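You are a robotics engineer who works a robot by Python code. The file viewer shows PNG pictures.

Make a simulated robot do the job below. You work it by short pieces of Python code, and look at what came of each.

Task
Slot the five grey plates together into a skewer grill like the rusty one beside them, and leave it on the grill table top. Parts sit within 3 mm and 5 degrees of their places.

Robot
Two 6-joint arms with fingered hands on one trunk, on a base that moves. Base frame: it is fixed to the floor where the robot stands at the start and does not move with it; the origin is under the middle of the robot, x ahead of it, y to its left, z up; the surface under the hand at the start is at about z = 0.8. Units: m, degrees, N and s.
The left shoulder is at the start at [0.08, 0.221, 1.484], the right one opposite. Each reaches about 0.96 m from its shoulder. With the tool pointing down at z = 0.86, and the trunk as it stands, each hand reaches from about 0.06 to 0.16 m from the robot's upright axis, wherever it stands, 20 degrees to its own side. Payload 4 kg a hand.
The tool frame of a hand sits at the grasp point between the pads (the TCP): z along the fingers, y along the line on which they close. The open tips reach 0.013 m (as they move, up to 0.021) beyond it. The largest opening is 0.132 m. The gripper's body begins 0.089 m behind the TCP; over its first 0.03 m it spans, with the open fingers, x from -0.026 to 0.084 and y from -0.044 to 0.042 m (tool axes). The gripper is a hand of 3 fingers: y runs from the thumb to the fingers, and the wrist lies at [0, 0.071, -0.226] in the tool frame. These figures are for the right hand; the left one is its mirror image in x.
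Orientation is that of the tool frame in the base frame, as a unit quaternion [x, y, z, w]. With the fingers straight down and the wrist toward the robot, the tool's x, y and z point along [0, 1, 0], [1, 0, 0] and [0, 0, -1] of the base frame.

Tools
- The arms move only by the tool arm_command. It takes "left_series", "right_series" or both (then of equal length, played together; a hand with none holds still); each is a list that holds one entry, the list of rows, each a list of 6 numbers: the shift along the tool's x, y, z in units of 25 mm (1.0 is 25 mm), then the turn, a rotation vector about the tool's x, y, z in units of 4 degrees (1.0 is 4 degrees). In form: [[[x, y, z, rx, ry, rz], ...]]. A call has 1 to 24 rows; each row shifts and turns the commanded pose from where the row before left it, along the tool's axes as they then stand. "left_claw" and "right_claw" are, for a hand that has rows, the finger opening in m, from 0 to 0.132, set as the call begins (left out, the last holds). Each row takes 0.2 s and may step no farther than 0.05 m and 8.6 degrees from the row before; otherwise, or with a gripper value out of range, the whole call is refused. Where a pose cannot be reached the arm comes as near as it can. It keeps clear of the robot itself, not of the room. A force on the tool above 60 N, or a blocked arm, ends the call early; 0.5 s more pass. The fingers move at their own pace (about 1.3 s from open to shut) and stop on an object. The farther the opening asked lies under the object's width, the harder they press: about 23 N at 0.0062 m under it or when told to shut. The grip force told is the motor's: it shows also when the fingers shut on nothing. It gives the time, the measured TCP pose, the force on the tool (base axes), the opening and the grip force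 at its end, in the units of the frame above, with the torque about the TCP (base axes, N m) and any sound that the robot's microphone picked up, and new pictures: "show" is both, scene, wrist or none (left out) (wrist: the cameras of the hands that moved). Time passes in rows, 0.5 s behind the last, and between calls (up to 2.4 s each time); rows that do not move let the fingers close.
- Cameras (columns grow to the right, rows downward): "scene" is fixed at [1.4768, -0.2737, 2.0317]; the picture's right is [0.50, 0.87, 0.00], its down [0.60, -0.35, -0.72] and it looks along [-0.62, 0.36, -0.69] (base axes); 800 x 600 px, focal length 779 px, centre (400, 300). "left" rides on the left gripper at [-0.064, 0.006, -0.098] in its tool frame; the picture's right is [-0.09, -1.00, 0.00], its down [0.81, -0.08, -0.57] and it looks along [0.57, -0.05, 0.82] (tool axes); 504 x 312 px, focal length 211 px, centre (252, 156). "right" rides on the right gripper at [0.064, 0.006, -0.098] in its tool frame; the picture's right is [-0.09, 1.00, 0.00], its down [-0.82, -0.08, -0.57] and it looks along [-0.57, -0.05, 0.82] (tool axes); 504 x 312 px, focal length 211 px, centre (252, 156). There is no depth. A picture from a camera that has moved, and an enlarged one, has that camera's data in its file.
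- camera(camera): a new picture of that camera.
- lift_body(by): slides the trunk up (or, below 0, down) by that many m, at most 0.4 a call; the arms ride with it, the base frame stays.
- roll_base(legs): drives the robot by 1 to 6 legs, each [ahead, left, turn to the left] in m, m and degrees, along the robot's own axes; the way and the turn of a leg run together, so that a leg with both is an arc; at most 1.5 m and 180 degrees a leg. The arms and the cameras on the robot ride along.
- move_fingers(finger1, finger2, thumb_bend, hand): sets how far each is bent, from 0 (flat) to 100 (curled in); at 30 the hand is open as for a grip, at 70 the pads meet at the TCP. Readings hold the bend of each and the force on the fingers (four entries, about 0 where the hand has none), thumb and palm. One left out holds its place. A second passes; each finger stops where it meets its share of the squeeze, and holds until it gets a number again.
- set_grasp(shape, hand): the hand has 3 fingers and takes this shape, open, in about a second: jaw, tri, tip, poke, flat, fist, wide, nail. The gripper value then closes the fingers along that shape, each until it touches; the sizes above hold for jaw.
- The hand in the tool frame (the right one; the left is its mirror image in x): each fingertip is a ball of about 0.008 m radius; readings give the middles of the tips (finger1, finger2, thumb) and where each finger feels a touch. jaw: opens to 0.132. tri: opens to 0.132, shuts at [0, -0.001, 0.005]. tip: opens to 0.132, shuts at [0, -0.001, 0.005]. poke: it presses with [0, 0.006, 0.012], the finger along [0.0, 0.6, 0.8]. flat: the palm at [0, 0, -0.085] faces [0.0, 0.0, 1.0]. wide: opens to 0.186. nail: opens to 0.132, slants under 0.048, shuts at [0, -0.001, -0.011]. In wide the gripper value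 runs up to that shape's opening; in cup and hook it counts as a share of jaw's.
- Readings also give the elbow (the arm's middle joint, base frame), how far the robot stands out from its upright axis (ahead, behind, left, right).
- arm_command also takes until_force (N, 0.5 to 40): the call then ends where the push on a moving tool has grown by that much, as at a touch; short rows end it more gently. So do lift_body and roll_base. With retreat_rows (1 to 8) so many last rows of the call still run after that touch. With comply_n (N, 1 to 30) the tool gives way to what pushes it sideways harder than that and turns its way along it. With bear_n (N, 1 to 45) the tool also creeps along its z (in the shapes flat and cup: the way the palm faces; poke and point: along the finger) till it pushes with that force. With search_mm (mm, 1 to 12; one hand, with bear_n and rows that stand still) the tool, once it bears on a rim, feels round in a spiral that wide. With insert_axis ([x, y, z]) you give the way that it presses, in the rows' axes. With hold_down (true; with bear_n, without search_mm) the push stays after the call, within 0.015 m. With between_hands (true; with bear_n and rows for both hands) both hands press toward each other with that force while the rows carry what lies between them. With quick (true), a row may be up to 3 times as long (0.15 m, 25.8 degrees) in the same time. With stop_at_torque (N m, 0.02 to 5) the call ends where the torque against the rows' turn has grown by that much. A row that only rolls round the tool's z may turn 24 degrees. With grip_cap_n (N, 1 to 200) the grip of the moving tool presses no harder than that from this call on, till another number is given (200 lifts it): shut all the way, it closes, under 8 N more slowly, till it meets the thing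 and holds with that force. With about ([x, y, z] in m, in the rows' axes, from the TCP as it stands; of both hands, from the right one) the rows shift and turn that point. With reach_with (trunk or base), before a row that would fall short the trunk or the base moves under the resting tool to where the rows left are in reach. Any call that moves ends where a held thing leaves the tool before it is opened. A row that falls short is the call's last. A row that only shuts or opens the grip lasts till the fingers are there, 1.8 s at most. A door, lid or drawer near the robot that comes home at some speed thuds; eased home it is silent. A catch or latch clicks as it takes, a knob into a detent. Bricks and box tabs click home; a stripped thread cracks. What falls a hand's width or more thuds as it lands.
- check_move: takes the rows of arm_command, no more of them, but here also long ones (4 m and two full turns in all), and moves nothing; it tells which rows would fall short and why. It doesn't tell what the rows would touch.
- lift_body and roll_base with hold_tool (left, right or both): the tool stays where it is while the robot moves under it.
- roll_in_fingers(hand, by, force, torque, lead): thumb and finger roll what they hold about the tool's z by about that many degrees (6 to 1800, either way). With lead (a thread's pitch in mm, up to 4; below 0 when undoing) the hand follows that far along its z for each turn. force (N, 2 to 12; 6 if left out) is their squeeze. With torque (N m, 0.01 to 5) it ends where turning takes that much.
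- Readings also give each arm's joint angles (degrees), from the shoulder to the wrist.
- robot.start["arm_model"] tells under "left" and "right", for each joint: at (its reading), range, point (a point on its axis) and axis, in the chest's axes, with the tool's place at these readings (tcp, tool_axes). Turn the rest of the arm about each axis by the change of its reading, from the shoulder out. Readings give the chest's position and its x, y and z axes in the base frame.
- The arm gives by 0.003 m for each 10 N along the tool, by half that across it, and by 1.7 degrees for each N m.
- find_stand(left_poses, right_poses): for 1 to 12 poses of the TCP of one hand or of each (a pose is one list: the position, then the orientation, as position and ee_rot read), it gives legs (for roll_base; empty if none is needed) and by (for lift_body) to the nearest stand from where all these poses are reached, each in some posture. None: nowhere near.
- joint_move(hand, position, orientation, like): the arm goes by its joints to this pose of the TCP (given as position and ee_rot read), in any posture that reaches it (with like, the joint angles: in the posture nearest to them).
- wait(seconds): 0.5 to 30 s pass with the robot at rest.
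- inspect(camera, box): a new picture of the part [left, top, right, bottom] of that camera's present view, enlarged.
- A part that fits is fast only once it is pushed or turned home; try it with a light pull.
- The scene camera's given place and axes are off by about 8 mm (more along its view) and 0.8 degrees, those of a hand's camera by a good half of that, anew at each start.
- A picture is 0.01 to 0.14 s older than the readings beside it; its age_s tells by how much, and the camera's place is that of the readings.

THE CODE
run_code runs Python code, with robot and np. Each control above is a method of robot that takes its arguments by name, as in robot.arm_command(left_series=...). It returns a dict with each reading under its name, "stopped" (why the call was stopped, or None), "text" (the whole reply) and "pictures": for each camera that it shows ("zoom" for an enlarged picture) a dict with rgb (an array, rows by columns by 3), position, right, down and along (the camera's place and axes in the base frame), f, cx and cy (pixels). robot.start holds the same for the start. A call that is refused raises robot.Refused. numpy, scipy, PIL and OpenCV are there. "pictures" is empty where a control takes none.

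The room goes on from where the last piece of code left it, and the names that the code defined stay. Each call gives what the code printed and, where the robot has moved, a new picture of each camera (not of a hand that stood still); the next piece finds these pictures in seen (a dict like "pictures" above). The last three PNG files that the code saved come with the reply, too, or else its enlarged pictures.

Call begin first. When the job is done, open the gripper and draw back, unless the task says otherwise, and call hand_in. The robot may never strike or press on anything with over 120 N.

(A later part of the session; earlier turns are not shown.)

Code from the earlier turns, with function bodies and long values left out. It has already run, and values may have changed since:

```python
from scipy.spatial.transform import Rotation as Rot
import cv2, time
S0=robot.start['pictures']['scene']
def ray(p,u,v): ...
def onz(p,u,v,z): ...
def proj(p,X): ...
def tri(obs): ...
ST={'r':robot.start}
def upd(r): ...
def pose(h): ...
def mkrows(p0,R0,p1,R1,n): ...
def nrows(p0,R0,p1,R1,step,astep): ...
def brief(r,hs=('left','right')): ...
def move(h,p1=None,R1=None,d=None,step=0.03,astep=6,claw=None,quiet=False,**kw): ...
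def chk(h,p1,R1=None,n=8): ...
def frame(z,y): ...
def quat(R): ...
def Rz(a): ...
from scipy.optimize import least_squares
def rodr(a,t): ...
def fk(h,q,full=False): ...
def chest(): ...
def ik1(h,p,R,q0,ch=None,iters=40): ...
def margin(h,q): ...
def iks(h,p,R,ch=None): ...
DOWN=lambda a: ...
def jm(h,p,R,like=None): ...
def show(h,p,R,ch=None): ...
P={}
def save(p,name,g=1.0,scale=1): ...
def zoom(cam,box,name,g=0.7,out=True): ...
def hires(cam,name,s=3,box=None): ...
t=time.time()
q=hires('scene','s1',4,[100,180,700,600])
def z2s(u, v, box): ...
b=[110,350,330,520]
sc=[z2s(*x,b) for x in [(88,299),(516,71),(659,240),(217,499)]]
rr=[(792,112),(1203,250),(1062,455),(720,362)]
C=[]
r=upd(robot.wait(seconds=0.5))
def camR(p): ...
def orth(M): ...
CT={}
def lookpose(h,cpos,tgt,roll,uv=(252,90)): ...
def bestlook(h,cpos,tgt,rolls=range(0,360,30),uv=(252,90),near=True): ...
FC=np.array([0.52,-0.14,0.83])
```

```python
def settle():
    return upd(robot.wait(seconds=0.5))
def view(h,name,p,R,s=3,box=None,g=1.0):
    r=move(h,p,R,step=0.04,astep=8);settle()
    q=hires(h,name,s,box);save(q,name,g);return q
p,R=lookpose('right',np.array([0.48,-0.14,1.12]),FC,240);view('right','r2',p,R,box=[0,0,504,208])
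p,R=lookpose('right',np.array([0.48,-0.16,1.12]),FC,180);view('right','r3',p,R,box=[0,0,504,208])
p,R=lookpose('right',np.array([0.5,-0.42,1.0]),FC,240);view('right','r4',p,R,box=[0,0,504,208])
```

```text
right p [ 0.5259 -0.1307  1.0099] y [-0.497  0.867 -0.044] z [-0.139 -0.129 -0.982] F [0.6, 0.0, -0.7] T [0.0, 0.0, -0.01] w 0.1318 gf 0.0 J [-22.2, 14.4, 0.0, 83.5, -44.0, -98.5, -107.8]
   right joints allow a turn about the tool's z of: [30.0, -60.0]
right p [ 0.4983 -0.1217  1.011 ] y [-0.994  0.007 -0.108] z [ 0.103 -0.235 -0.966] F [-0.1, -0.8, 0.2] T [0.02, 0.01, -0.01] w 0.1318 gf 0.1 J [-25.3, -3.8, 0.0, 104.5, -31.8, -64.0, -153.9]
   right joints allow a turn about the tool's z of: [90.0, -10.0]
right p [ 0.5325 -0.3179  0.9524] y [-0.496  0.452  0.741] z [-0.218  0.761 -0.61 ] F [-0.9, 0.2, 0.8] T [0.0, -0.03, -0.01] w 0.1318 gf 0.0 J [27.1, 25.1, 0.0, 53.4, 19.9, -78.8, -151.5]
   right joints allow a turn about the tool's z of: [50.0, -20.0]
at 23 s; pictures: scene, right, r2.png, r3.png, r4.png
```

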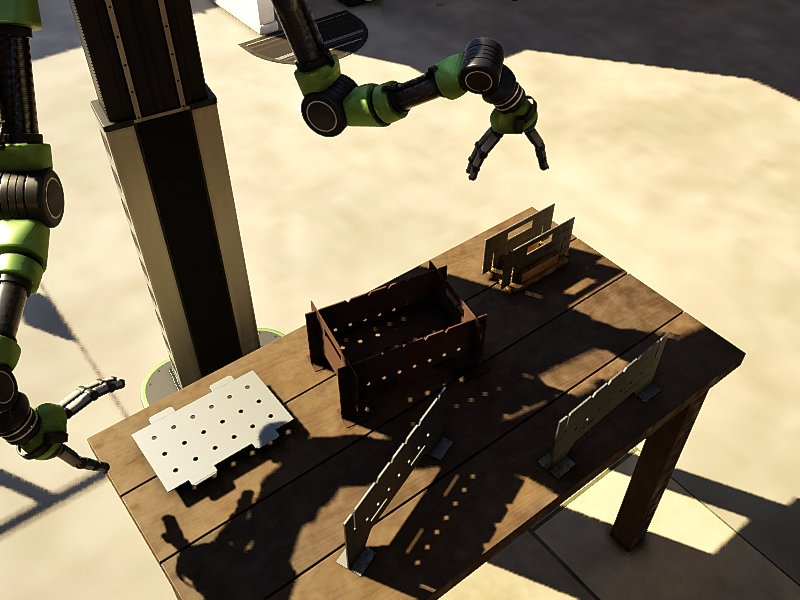

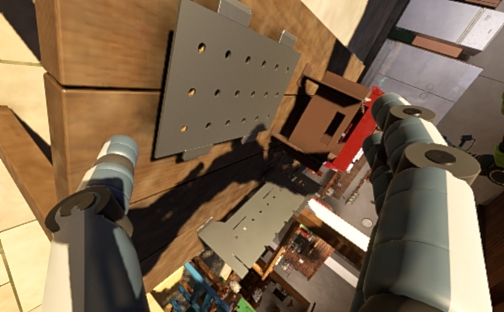

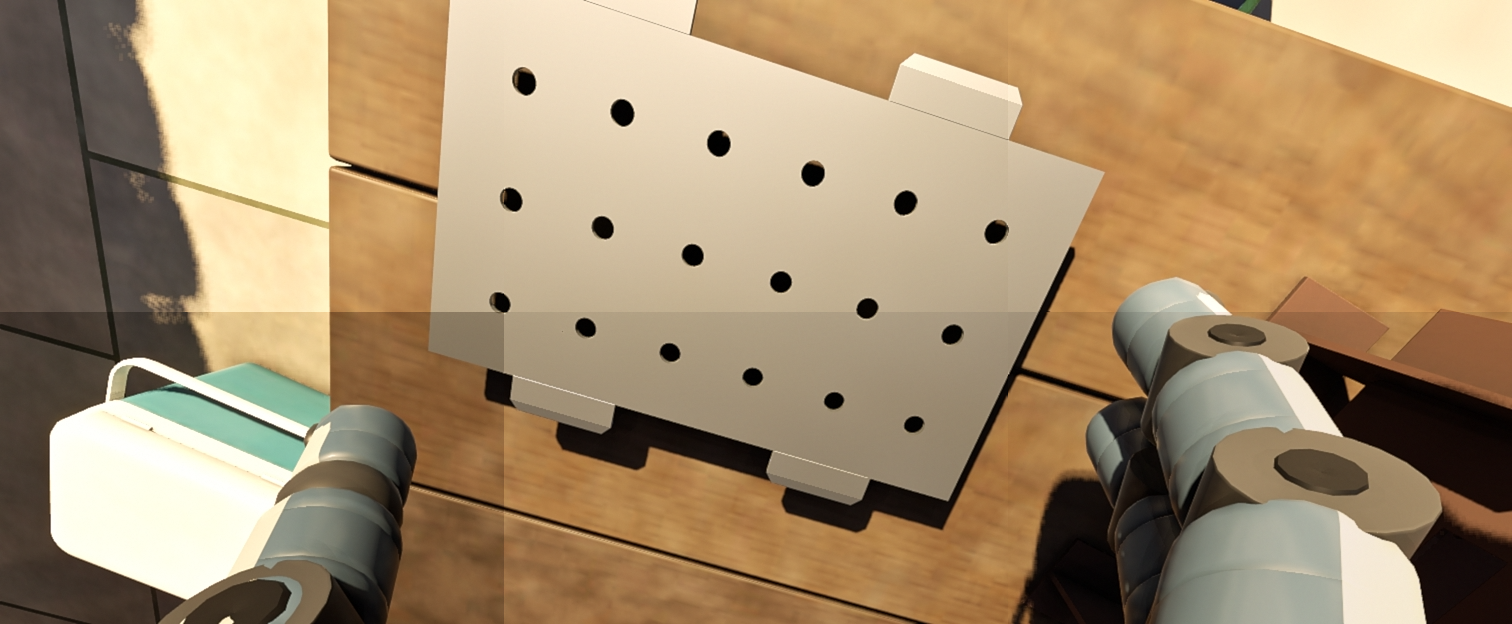

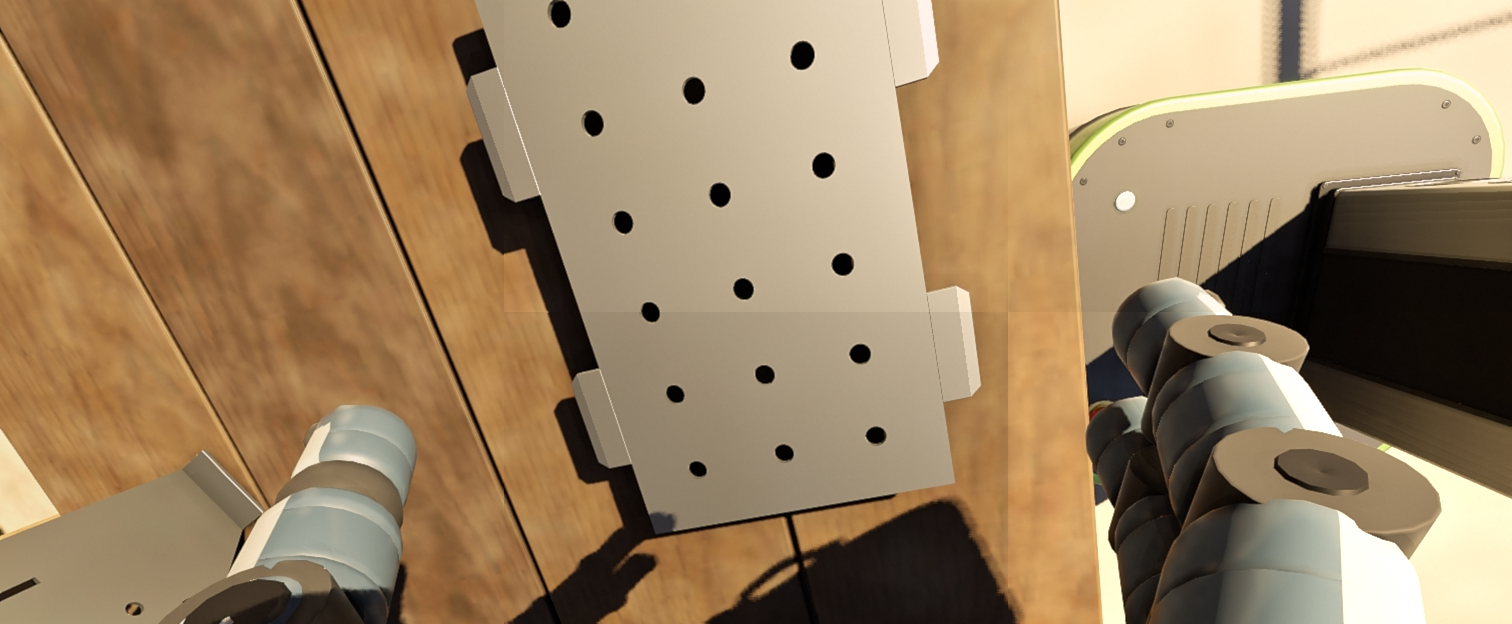

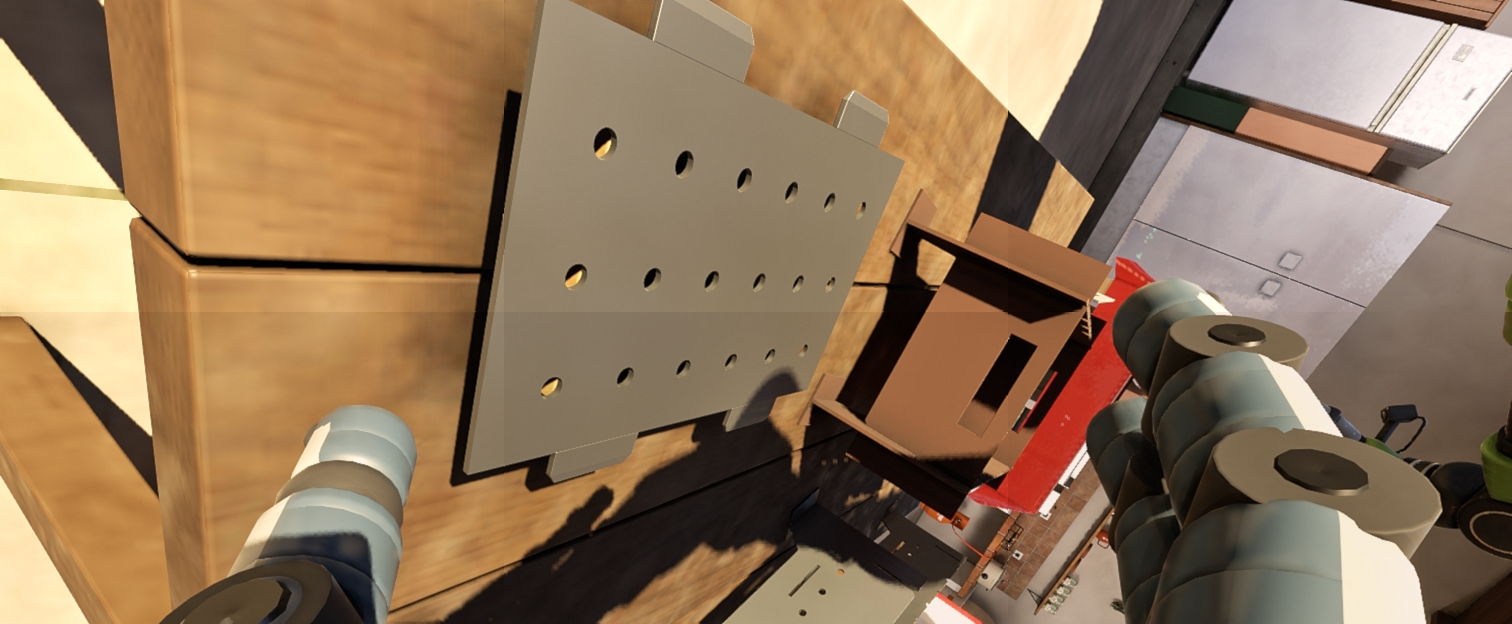

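```python
def rowsH(rows): return {(i,j):uv for j,r in enumerate(rows) for i,uv in enumerate(r) if uv}
HO={}
HO['r1']=rowsH([[(825,190),(890,211),(952,231),(1012,250),(1071,269),None],[(800,266),(861,284),(920,301),(977,319),(1033,335),(1086,351)],[(778,332),(836,348),(892,364),(946,379),(999,393),(1050,407)]])
HO['r2']=rowsH([[(524,81),(622,112),(719,143),(813,173),(905,202),(996,231)],[(511,199),(602,227),(693,255),(781,281),(867,308),(952,334)],[(499,302),(585,327),(670,352),(752,376),(834,400),(914,424)]])
HO['r3']=rowsH([[None,(802,55),(823,165),(843,264),(860,353),(876,435)],[None,(694,90),(720,195),(743,289),(765,374),(784,452)],[(560,13),(593,123),(623,222),(650,312),(675,394),(698,469)]])
HO['r4']=rowsH([[(605,143),(684,163),(744,179),(791,192),(829,202),(861,210)],[(576,276),(653,279),(712,281),(759,282),(798,283),(831,284)],[(551,387),(625,376),(683,367),(731,361),(770,355),(803,350)]])
zoom('scene',[110,350,330,520],'sfp',out=False);P['sfp']['cam']='scene'
HO['sfp']=rowsH([[(167,310),(236,272),(303,236),(369,200),(433,165),(496,131)],[(204,366),(274,327),(342,289),(408,252),(473,216),(537,181)],[(243,424),(313,384),(382,344),(449,306),(515,269),(579,232)]])
CO={'r1':{(-1,-1):(792,112),(1,-1):(1203,250),(1,1):(1062,455),(-1,1):(720,362)},'r2':{(1,-1):(1104,172),(1,1):(948,500),(-1,1):(429,350)},'r3':{(1,-1):(955,483),(1,1):(655,535)},'r4':{(1,-1):(904,160),(-1,1):(476,472)},'sfp':{(-1,-1):(88,299),(1,-1):(516,71),(1,1):(659,240),(-1,1):(217,499)}}
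CAL={'left':np.zeros(6),'right':np.zeros(6),'scene':np.zeros(6)}
def cal(p,c=None):
    if isinstance(p,str): p=P[p]
    c=CAL[p['cam']] if c is None else c
    R=orth(camR(p));q=dict(p);q['position']=np.array(p['position'])+R@c[:3];R=R@Rot.from_rotvec(c[3:6]).as_matrix()
    q['right'],q['down'],q['along']=R.T;return q
def fpframe(x):  # x,y,z,yaw ; local axes: u (length), v(width), w up
    a=x[3];u=np.array([-np.sin(a),np.cos(a),0]);v=np.array([np.cos(a),np.sin(a),0]);return x[:3],u,v
def res(x,pr=False):
    o,u,v=fpframe(x);du,dv,L,W=x[4:8];cs={'right':x[8:14],'scene':x[14:20],'left':x[20:26]};out=[]
    for n in HO:
        p=cal(n,cs[P[n]['cam']]);e=[]
        for (i,j),uv in HO[n].items(): e.append(proj(p,o+u*(i-2.5)*du+v*(j-1)*dv)-uv)
        for (i,j),uv in CO.get(n,{}).items(): e.append(proj(p,o+u*i*L/2+v*j*W/2)-uv)
        e=np.array(e);out+=list(e.ravel())
        if pr: print(n,e.mean(0).round(2),e.std(0).round(2))
    out+=list(x[8:11]/0.004)+list(x[11:14]/0.008)+list(x[14:17]/0.008)+list(x[17:20]/0.014)+list(x[20:23]/0.004)+list(x[23:26]/0.008)
    return np.array(out)
x0=np.r_[0.52,-0.14,0.83,0.13,0.04,0.045,0.26,0.156,np.zeros(18)]
sol=least_squares(res,x0,x_scale=0.01);x=sol.x;res(x,True);print(x[:8],x[8:14],x[14:20])
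```

```text
r1 [0.07 0.05] [0.28 0.56]
r2 [ 0.2  -0.66] [0.65 0.51]
r3 [-0.19  0.13] [0.43 0.89]
r4 [-0.07  0.52] [1.51 0.6 ]
sfp [ 0. -0.] [0.48 0.49]
[ 0.5294 -0.1489  0.8305  0.1434  0.04    0.0448  0.2607  0.1542] [ 0.0001  0.0018  0.0016 -0.0029 -0.0001  0.0054] [-0.0019  0.0028 -0.0061 -0.0054 -0.0056 -0.0031]
at 23 s; pictures: 063_zoom.png
```

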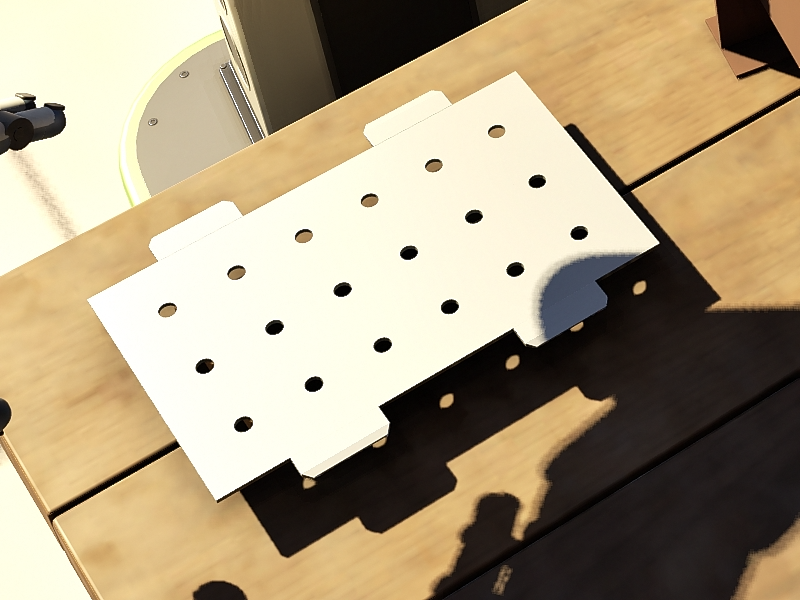

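```python
CAL['right']=x[8:14].copy();CAL['scene']=x[14:20].copy();FP=x[:8].copy()
o,u,v=fpframe(FP)
def chz(z,xy=(0,0),a=0): return (np.array([xy[0]+0.004,xy[1]+0.001,z]),Rz(a))
for tilt in (0,20):
  R=frame(u*np.cos(np.radians(tilt))-np.array([0,0,np.sin(np.radians(tilt))]),[0,0,1])
  for z in (1.57,1.45,1.3,1.15,1.0):
    print(tilt,z,end=' ');show('right',o-u*0.11,R,chz(z))
```

```text
0 1.57 right [ 0.545 -0.258  0.831] []
0 1.45 right [ 0.545 -0.258  0.831] []
0 1.3 right [ 0.545 -0.258  0.831] [([28, 33, 0, 46, -139, 108, 57], 6), ([28, 33, 0, 46, 41, -108, -123], 6)]
0 1.15 right [ 0.545 -0.258  0.831] []
0 1.0 right [ 0.545 -0.258  0.831] []
20 1.57 right [ 0.545 -0.258  0.831] []
20 1.45 right [ 0.545 -0.258  0.831] [([24, 41, 0, 15, 26, -75, -133], 12), ([24, 41, 0, 15, -154, 75, 47], 9)]
20 1.3 right [ 0.545 -0.258  0.831] [([24, 26, 0, 70, 27, -111, -116], 4), ([24, 26, 0, 70, -153, 111, 64], 4)]
20 1.15 right [ 0.545 -0.258  0.831] []
20 1.0 right [ 0.545 -0.258  0.831] []
at 23 s; pictures: none, as the robot has not moved
```

```python
s=show('right',[0.5,-0.48,1.08],DOWN(115))
move('right',d=[0,-0.04,0.06])
jm('right',[0.5,-0.48,1.08],DOWN(115),s[0])
for cp in ([0.48,-0.10,1.14],[0.55,0.05,1.15],[0.42,0.0,1.15]):
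    print(cp);bestlook('left',cp,FC)
```

```text
right [ 0.5  -0.48  1.08] [([26, 11, 0, 102, -24, -80, -144], 27), ([26, 11, 0, 102, 156, 80, 36], 8)]
right p [ 0.5331 -0.3586  1.0128] y [-0.497  0.45   0.742] z [-0.217  0.763 -0.608] F [0.7, -0.4, -1.1] T [0.02, 0.0, 0.03] w 0.1318 gf 0.0 J [30.9, 26.1, 0.0, 61.9, 19.5, -89.1, -151.8]
   right joints allow a turn about the tool's z of: [70.0, -20.0]
right p [ 0.5002 -0.48    1.0794] y [-0.42   0.908  0.001] z [-0.004 -0.001 -1.   ] F [0.1, -0.5, 0.1] T [0.04, 0.0, 0.03] w 0.1318 gf 0.0 J [26.7, 10.3, 0.0, 102.1, -24.0, -80.1, -144.3]
[0.48, -0.1, 1.14]
90 [ 0.525 -0.113  1.034] z [-0.18 -0.15 -0.97] y [-0.   -0.99  0.16] [ -37.   40.    0.   49.  -21. -114.  -62.] 1
120 [ 0.521 -0.128  1.035] z [-0.15  0.   -0.99] y [-0.5  -0.86  0.08] [ -43.   38.    0.   52.  -34. -103.  -84.] 11
150 [ 0.51  -0.14   1.035] z [-0.05  0.12 -0.99] y [-0.86 -0.51 -0.02] [ -48.   31.    0.   62.  -41.  -91. -106.] 24
180 [ 0.495 -0.145  1.034] z [ 0.09  0.18 -0.98] y [-1.   -0.01 -0.1 ] [ -51.   22.    0.   75.  -42.  -76. -129.] 38
210 [ 0.48  -0.141  1.032] z [ 0.25  0.16 -0.96] y [-0.86  0.49 -0.14] [ -52.   12.    0.   87.  -32.  -61. -156.] 16
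300 [ 0.467 -0.1    1.025] z [ 0.4  -0.24 -0.89] y [ 0.49  0.87 -0.02] [-31.   2.   0.  99.  42. -75.  80.] 39
330 [ 0.478 -0.089  1.025] z [ 0.3  -0.37 -0.88] y [0.85 0.51 0.07] [-26.   9.   0.  91.  44. -98.  53.] 16
[0.55, 0.05, 1.15]
90 [ 0.572 -0.007  1.052] z [-0.38 -0.5  -0.78] y [ 0.   -0.84  0.54] [ -17.   39.    0.   51.   -4. -109.  -87.] 6
120 [ 0.568 -0.02   1.06 ] z [-0.35 -0.36 -0.86] y [-0.5  -0.71  0.5 ] [ -21.   32.    0.   67.  -11. -100. -108.] 15
150 [ 0.557 -0.03   1.066] z [-0.25 -0.26 -0.93] y [-0.86 -0.38  0.34] [ -25.   23.    0.   82.  -11.  -87. -129.] 27
180 [ 0.542 -0.033  1.07 ] z [-0.1  -0.22 -0.97] y [-0.99  0.06  0.09] [ -26.   14.    0.   95.   -3.  -73. -152.] 19
300 [0.514 0.007 1.049] z [ 0.2  -0.61 -0.77] y [ 0.5   0.74 -0.45] [ -3.   7.   0.  87.  73. -98.  63.] 17
[0.42, 0.0, 1.15]
0 [ 0.45  -0.015  1.039] z [ 0.29 -0.64 -0.71] y [0.95 0.12 0.28] [ -12.    0.    0.   99.   44. -112.   11.] 2
120 [ 0.477 -0.053  1.064] z [-0.   -0.28 -0.96] y [-0.49 -0.84  0.25] [ -36.   13.    0.   97.  -27. -105.  -88.] 10
150 [ 0.466 -0.065  1.066] z [ 0.09 -0.16 -0.98] y [-0.84 -0.54  0.01] [ -43.    8.    0.  102.  -36.  -89. -106.] 25
180 [ 0.452 -0.071  1.064] z [ 0.24 -0.09 -0.97] y [-0.97 -0.1  -0.23] [ -48.    0.    0.  108.  -39.  -70. -124.] 39
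210 [ 0.437 -0.07   1.059] z [ 0.39 -0.1  -0.92] y [-0.84  0.37 -0.39] [ -49.   -9.    0.  112.  -34.  -48. -146.] 25
300 [ 0.425 -0.033  1.039] z [ 0.53 -0.45 -0.72] y [ 0.47  0.86 -0.2 ] [-19. -16.   0. 110.  61. -69.  57.] 37
330 [ 0.435 -0.021  1.037] z [ 0.43 -0.58 -0.69] y [0.82 0.56 0.04] [-13.  -9.   0. 105.  56. -94.  34.] 20
at 26 s; pictures: scene, right
```

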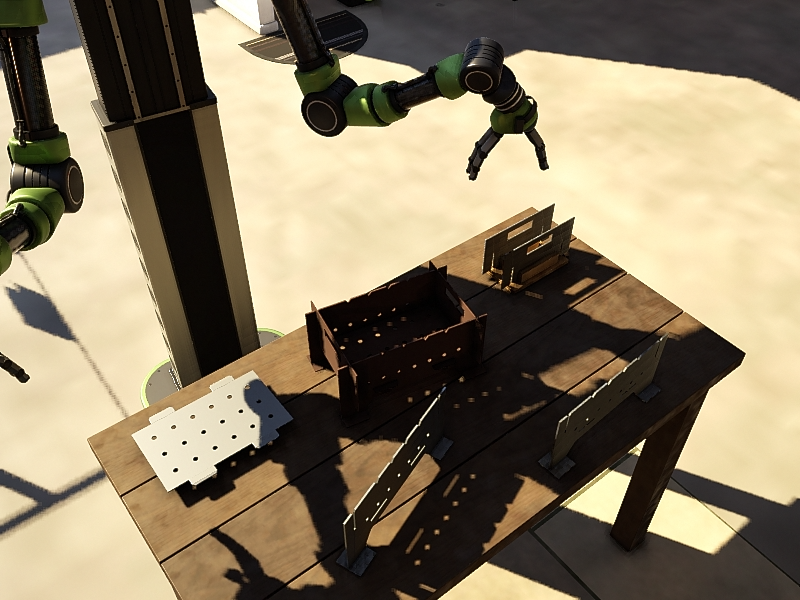

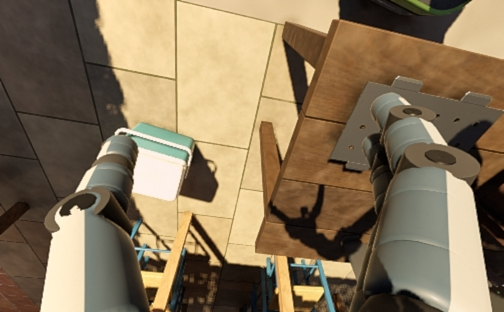

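```python
settle();hires('left','l0',3)
p,R=lookpose('left',np.array([0.55,0.05,1.17]),FC,150);view('left','l1',p,R,box=[0,0,504,208])
p,R=lookpose('left',np.array([0.48,-0.10,1.14]),FC,195);view('left','l2',p,R,box=[0,0,504,208])
p,R=lookpose('left',np.array([0.48,-0.12,1.14]),FC,120);view('left','l3',p,R)
```

```text
left p [ 0.5593 -0.0254  1.08  ] y [-0.862 -0.387  0.328] z [-0.251 -0.237 -0.939] F [0.3, 0.6, 0.0] T [0.03, 0.01, -0.02] w 0.1318 gf 0.0 J [-25.1, 23.5, 0.0, 84.8, -12.3, -90.4, -129.5]
   left joints allow a turn about the tool's z of: [40.0, -50.0]
left p [ 0.4844 -0.1445  1.0342] y [-0.962  0.241 -0.127] z [ 0.173  0.18  -0.968] F [0.6, 0.5, -0.3] T [0.0, 0.02, 0.01] w 0.1318 gf 0.0 J [-52.6, 16.5, 0.0, 83.2, -38.8, -69.4, -141.3]
   left joints allow a turn about the tool's z of: [20.0, -90.0]
left p [ 0.5227 -0.1415  1.0352] y [-0.502 -0.865  0.02 ] z [-0.159  0.07  -0.985] F [-0.6, -0.7, -0.6] T [0.02, 0.01, -0.02] w 0.1318 gf 0.0 J [-44.8, 42.7, 0.0, 43.1, -36.1, -103.1, -81.8]
   left joints allow a turn about the tool's z of: [90.0, -20.0]
at 37 s; pictures: scene, left, l1.png, l2.png, l3.png
```

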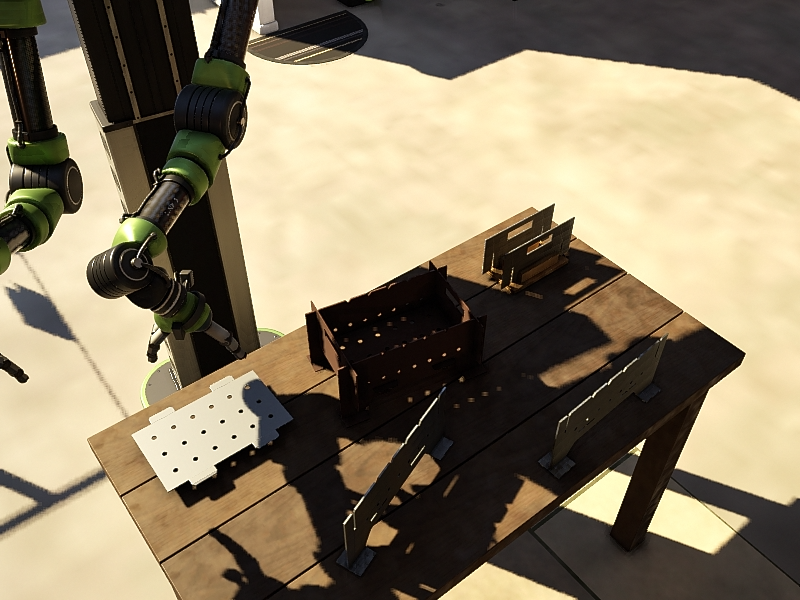

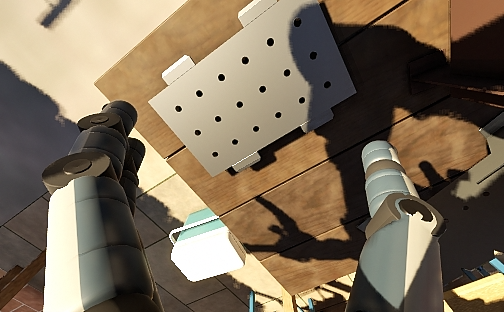

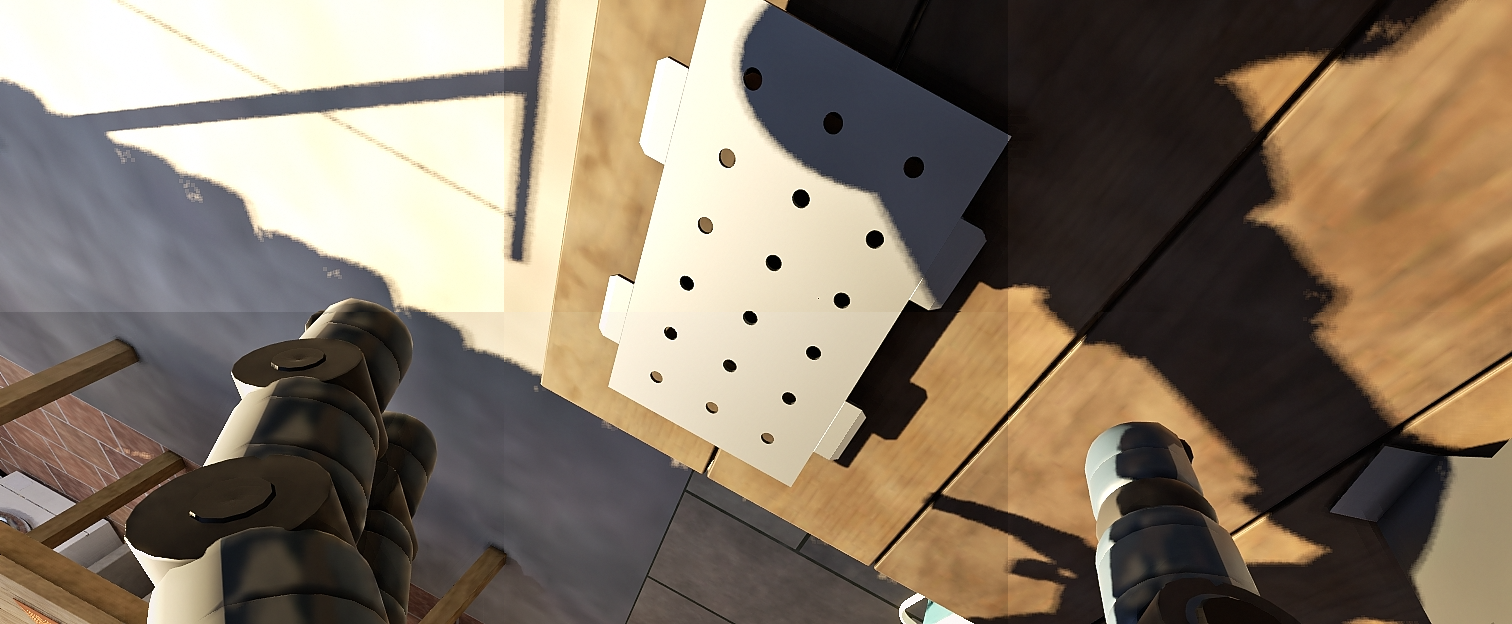

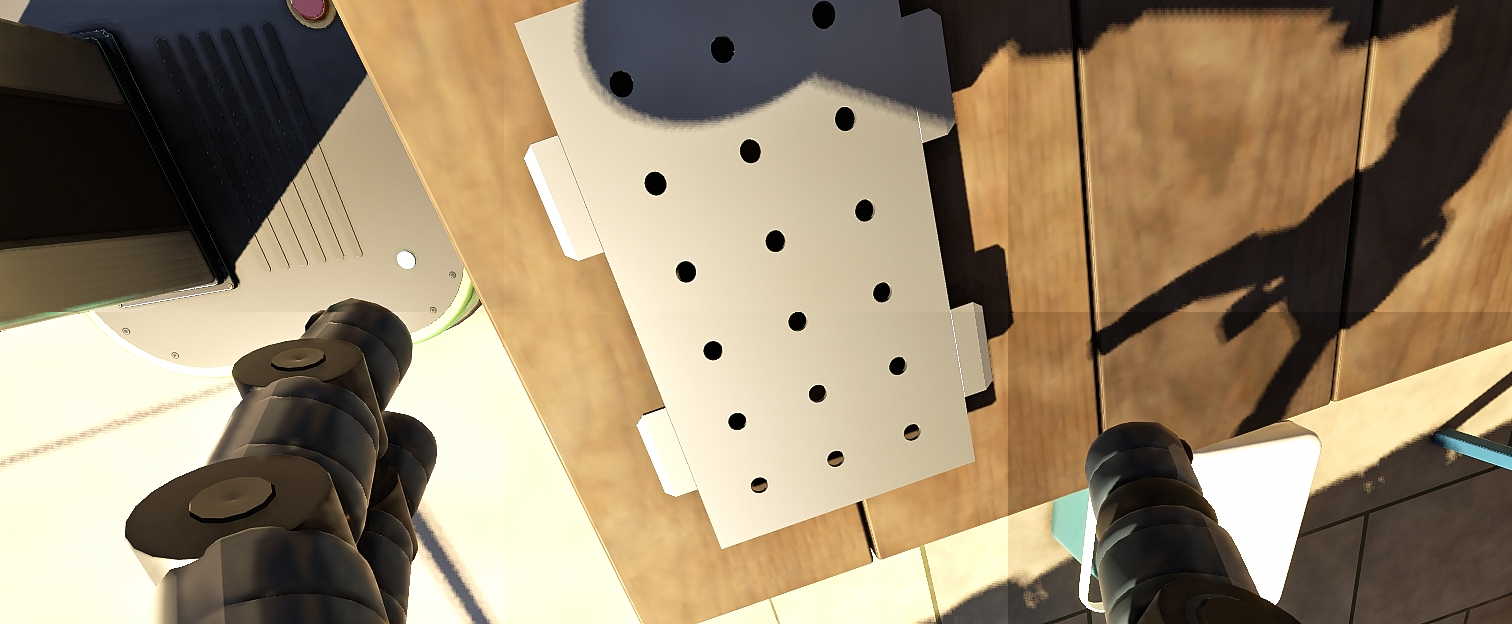

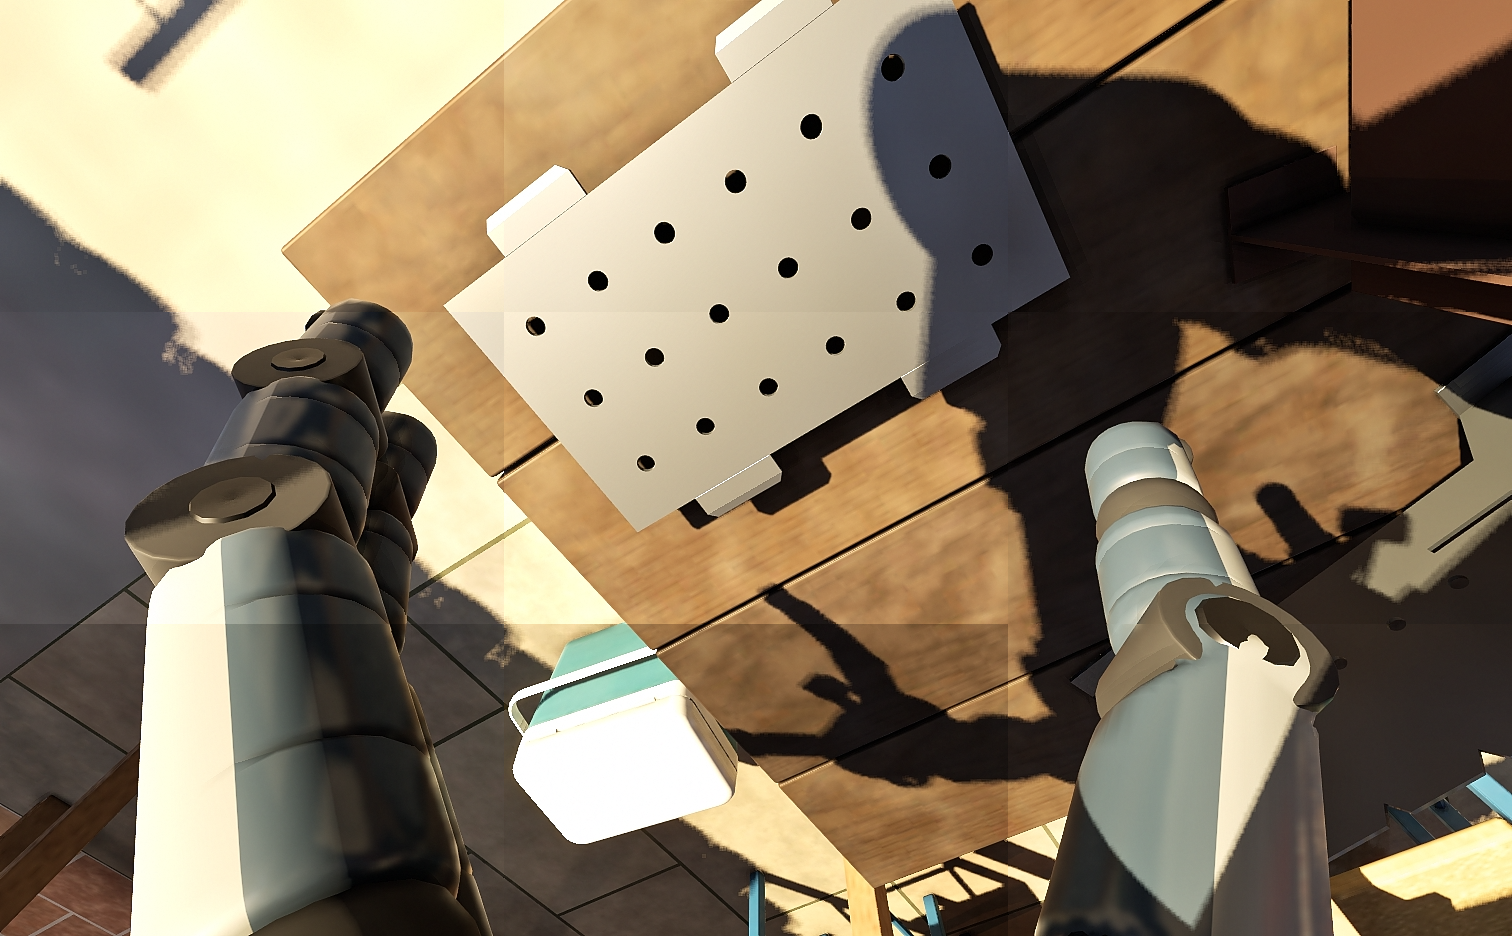

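```python
def rev(rows): return [r[::-1] for r in rows]
HO['l1']=rowsH(rev([[(753,79),(727,158),(705,225),(686,283),(670,333),(656,377)],[(833,123),(801,198),(773,263),(750,318),(729,365),(712,407)],[(914,167),(875,239),(842,300),(813,353),(789,398),(767,438)]]))
HO['l2']=rowsH(rev([[(621,84),(655,183),(686,271),(713,350),(737,421),(759,485)],[(722,49),(750,151),(775,241),(797,321),(817,393),(836,459)],[(823,14),(845,118),(864,210),(882,292),(897,366),(911,432)]]))
HO['l3']=rowsH(rev([[(892,67),(811,126),(735,181),(664,232),(598,281),(535,326)],[(940,166),(861,218),(788,267),(719,313),(654,357),(593,398)],[(982,255),(906,301),(835,345),(768,386),(705,426),(646,463)]]))
CO['l1']={(1,1):(1011,136),(-1,-1):(608,386),(-1,1):(790,486)}
CO['l2']={(1,-1):(514,23),(-1,-1):(722,549),(-1,1):(974,461)}
CO['l3']={(1,1):(1070,277),(-1,-1):(444,305),(-1,1):(638,531)}
sol=least_squares(res,x,x_scale=0.01);x=sol.x;res(x,True);print(x[:8],x[8:14],x[14:20],x[20:])
CAL['right']=x[8:14].copy();CAL['scene']=x[14:20].copy();CAL['left']=x[20:].copy();FP=x[:8].copy()
AC=np.array([0.82,0.09,0.87])
for cp in ([0.56,-0.06,1.08],[0.60,0.05,1.13]):
    print(cp);bestlook('left',cp,AC,uv=(252,110),rolls=range(0,360,15))
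```

```text
r1 [0.05 0.01] [0.32 0.55]
r2 [-0.62 -1.14] [0.62 0.46]
r3 [0.78 0.84] [0.43 0.87]
r4 [-0.03  0.41] [1.59 0.64]
sfp [ 0. -0.] [0.47 0.48]
l1 [-0.16 -0.05] [0.7  0.33]
l2 [ 0.27 -0.91] [0.55 0.44]
l3 [-0.1   0.98] [0.32 0.41]
[ 0.5284 -0.1492  0.8308  0.144   0.0399  0.0448  0.2603  0.154 ] [ 0.0007  0.0009  0.0015 -0.0034 -0.0006  0.0045] [-0.0021  0.0032 -0.0029 -0.005  -0.0065 -0.0032] [ 0.0008  0.0007 -0.0013 -0.008  -0.0042 -0.0001]
[0.56, -0.06, 1.08]
0 [0.641 0.004 1.027] z [ 0.68  0.05 -0.73] y [ 0.68 -0.43  0.6 ] [-29.  23.   0.  72. -18. -99.   9.] 15
15 [0.645 0.001 1.029] z [ 0.61  0.09 -0.79] y [ 0.65 -0.62  0.43] [ -31.   28.    0.   64.  -26. -104.   -1.] 11
30 [ 0.648 -0.003  1.031] z [ 0.54  0.16 -0.83] y [ 0.58 -0.78  0.23] [ -32.   34.    0.   54.  -34. -106.  -10.] 8
45 [ 0.651 -0.007  1.032] z [ 0.48  0.24 -0.85] y [ 0.47 -0.88  0.02] [ -34.   40.    0.   41.  -43. -105.  -18.] 9
285 [ 0.627 -0.001  1.006] z [ 0.92  0.16 -0.35] y [0.16 0.66 0.73] [-31.   5.   0.  80.  -4. -43.  66.] 67
300 [0.628 0.003 1.01 ] z [ 0.9   0.1  -0.42] y [0.33 0.48 0.81] [-29.   7.   0.  83.  -2. -57.  52.] 58
315 [0.631 0.005 1.015] z [ 0.86  0.05 -0.5 ] y [0.47 0.27 0.84] [-28.   9.   0.  83.  -3. -70.  41.] 44
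330 [0.634 0.006 1.019] z [ 0.81  0.03 -0.58] y [0.58 0.03 0.81] [-27.  13.   0.  82.  -6. -82.  30.] 32
345 [0.637 0.005 1.023] z [ 0.75  0.03 -0.66] y [ 0.65 -0.2   0.73] [-28.  18.   0.  78. -12. -92.  20.] 23
[0.6, 0.05, 1.13]
0 [0.673 0.084 1.047] z [ 0.62 -0.28 -0.74] y [ 0.74 -0.1   0.66] [ -9.  21.   0.  79.   9. -99.  -5.] 16
15 [0.677 0.083 1.05 ] z [ 0.54 -0.26 -0.8 ] y [ 0.72 -0.35  0.6 ] [ -11.   25.    0.   75.   -1. -103.  -16.] 12
30 [0.681 0.08  1.053] z [ 0.47 -0.22 -0.86] y [ 0.64 -0.58  0.5 ] [ -13.   29.    0.   70.  -11. -105.  -26.] 10
45 [0.684 0.076 1.055] z [ 0.4  -0.16 -0.9 ] y [ 0.52 -0.77  0.37] [ -16.   32.    0.   66.  -21. -105.  -37.] 10
60 [0.687 0.072 1.057] z [ 0.35 -0.08 -0.93] y [ 0.36 -0.91  0.21] [ -19.   35.    0.   61.  -31. -103.  -47.] 12
75 [0.689 0.067 1.057] z [ 0.31  0.01 -0.95] y [ 0.17 -0.98  0.05] [-22.  36.   0.  57. -40. -99. -56.] 15
90 [0.689 0.061 1.057] z [ 0.29  0.11 -0.95] y [-0.02 -0.99 -0.12] [-25.  37.   0.  53. -49. -95. -64.] 19
105 [0.689 0.056 1.055] z [ 0.3   0.21 -0.93] y [-0.22 -0.93 -0.28] [-27.  37.   0.  51. -58. -90. -72.] 24
120 [0.687 0.051 1.053] z [ 0.32  0.3  -0.9 ] y [-0.41 -0.81 -0.42] [-30.  35.   0.  50. -65. -84. -79.] 30
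135 [0.684 0.047 1.051] z [ 0.36  0.38 -0.85] y [-0.57 -0.63 -0.53] [-32.  33.   0.  51. -73. -78. -87.] 36
150 [0.681 0.044 1.047] z [ 0.42  0.44 -0.79] y [-0.69 -0.41 -0.6 ] [-33.  29.   0.  54. -79. -71. -94.] 44
165 [0.677 0.043 1.044] z [ 0.49  0.48 -0.73] y [-0.76 -0.17 -0.62] [ -34.   25.    0.   57.  -84.  -62. -102.] 52
180 [0.673 0.043 1.04 ] z [ 0.56  0.49 -0.66] y [-0.79  0.09 -0.61] [ -34.   20.    0.   61.  -88.  -52. -111.] 59
195 [0.669 0.044 1.037] z [ 0.64  0.48 -0.6 ] y [-0.76  0.35 -0.54] [ -33.   16.    0.   66.  -90.  -41. -120.] 51
210 [0.665 0.046 1.034] z [ 0.72  0.44 -0.54] y [-0.69  0.57 -0.44] [ -31.   11.    0.   71.  -90.  -29. -132.] 40
225 [0.662 0.05  1.032] z [ 0.78  0.38 -0.5 ] y [-0.57  0.76 -0.31] [ -28.    7.    0.   75.  -80.  -17. -152.] 19
300 [0.659 0.075 1.034] z [ 0.86 -0.09 -0.5 ] y [0.36 0.8  0.48] [ -9.   6.   0.  87.  36. -61.  33.] 54
315 [0.662 0.079 1.036] z [ 0.82 -0.17 -0.55] y [0.52 0.63 0.58] [ -7.   9.   0.  86.  31. -73.  24.] 41
330 [0.665 0.082 1.04 ] z [ 0.76 -0.23 -0.61] y [0.64 0.41 0.65] [ -7.  13.   0.  84.  25. -84.  15.] 31
345 [0.669 0.084 1.043] z [ 0.69 -0.27 -0.67] y [0.72 0.16 0.68] [ -7.  17.   0.  82.  17. -92.   5.] 22
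at 37 s; pictures: none, as the robot has not moved
```

```python
p,R=lookpose('left',np.array([0.60,0.05,1.13]),AC,105,uv=(252,110));view('left','la1',p,R,g=0.6)
p,R=lookpose('left',np.array([0.56,-0.06,1.08]),AC,90,uv=(252,110));show('left',p,R)
```

```text
left p [0.6873 0.058  1.0543] y [-0.219 -0.935 -0.279] z [ 0.301  0.208 -0.931] F [0.7, -0.2, -0.8] T [0.01, -0.01, -0.03] w 0.1318 gf 0.0 J [-27.9, 35.1, 0.0, 54.3, -57.9, -91.3, -72.2]
   left joints allow a turn about the tool's z of: [90.0, -260.0]
left [ 0.656 -0.022  1.027] []
at 39 s; pictures: scene, left, la1.png
```

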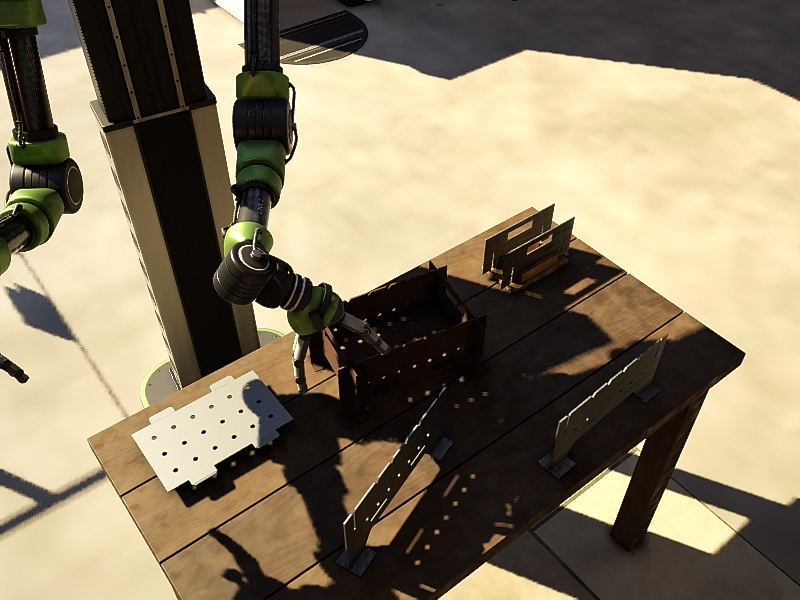

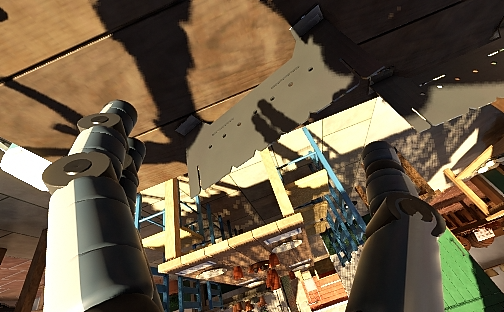

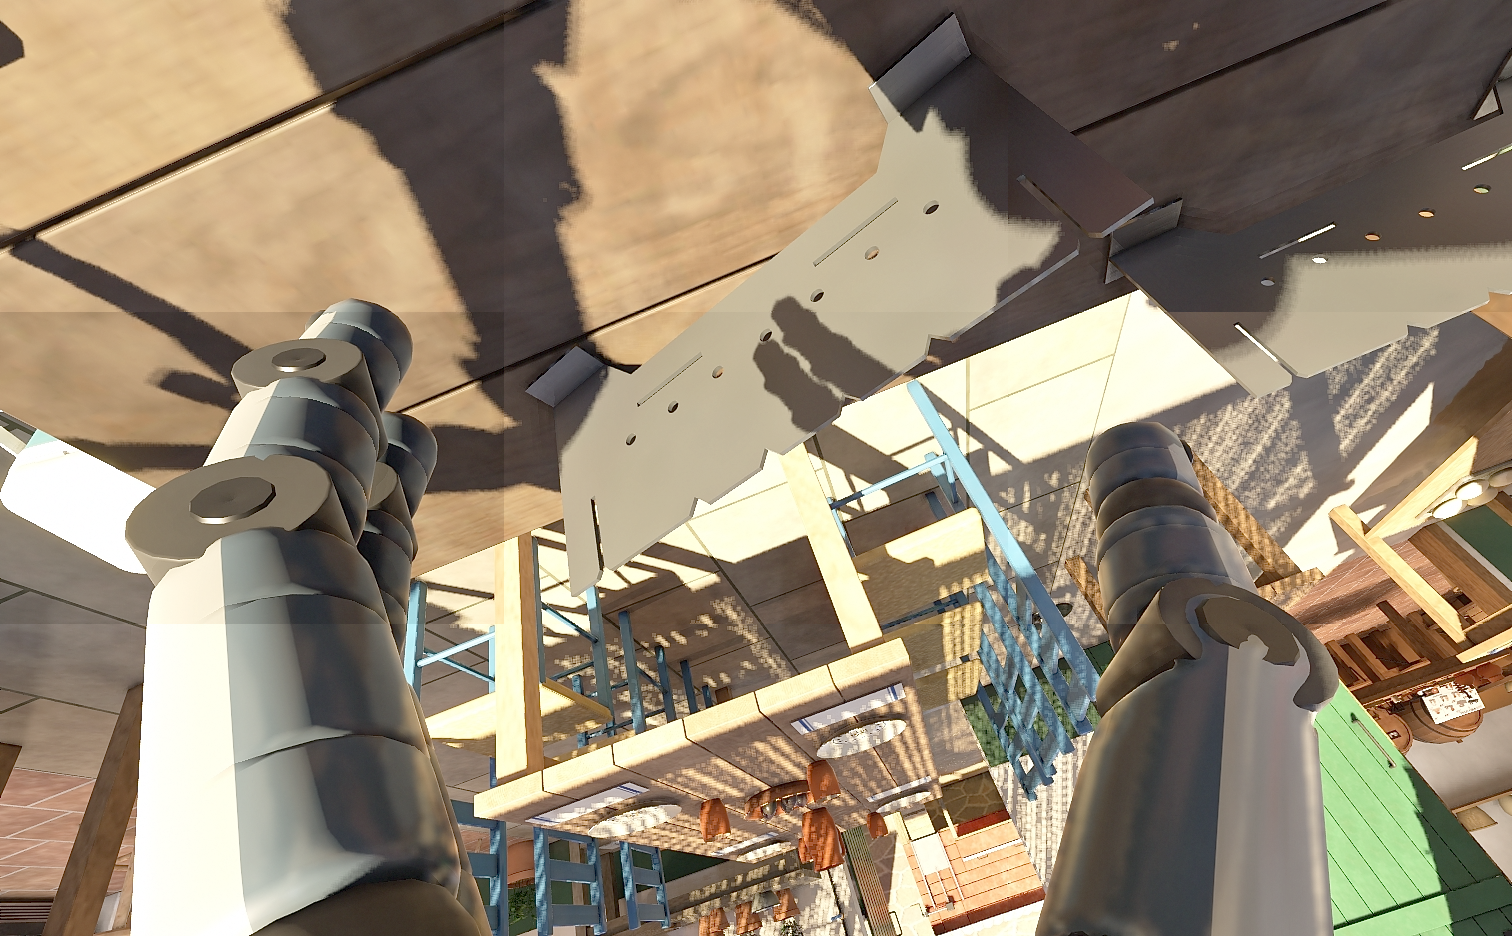

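```python
q=hires('left','la1z',6,[168,0,420,208]);save(q,'la1z',0.7)
o_=bestlook('left',[0.58,-0.05,1.06],AC,uv=(252,110),rolls=range(60,240,15))
```

```text
at 39 s; pictures: la1z.png
```

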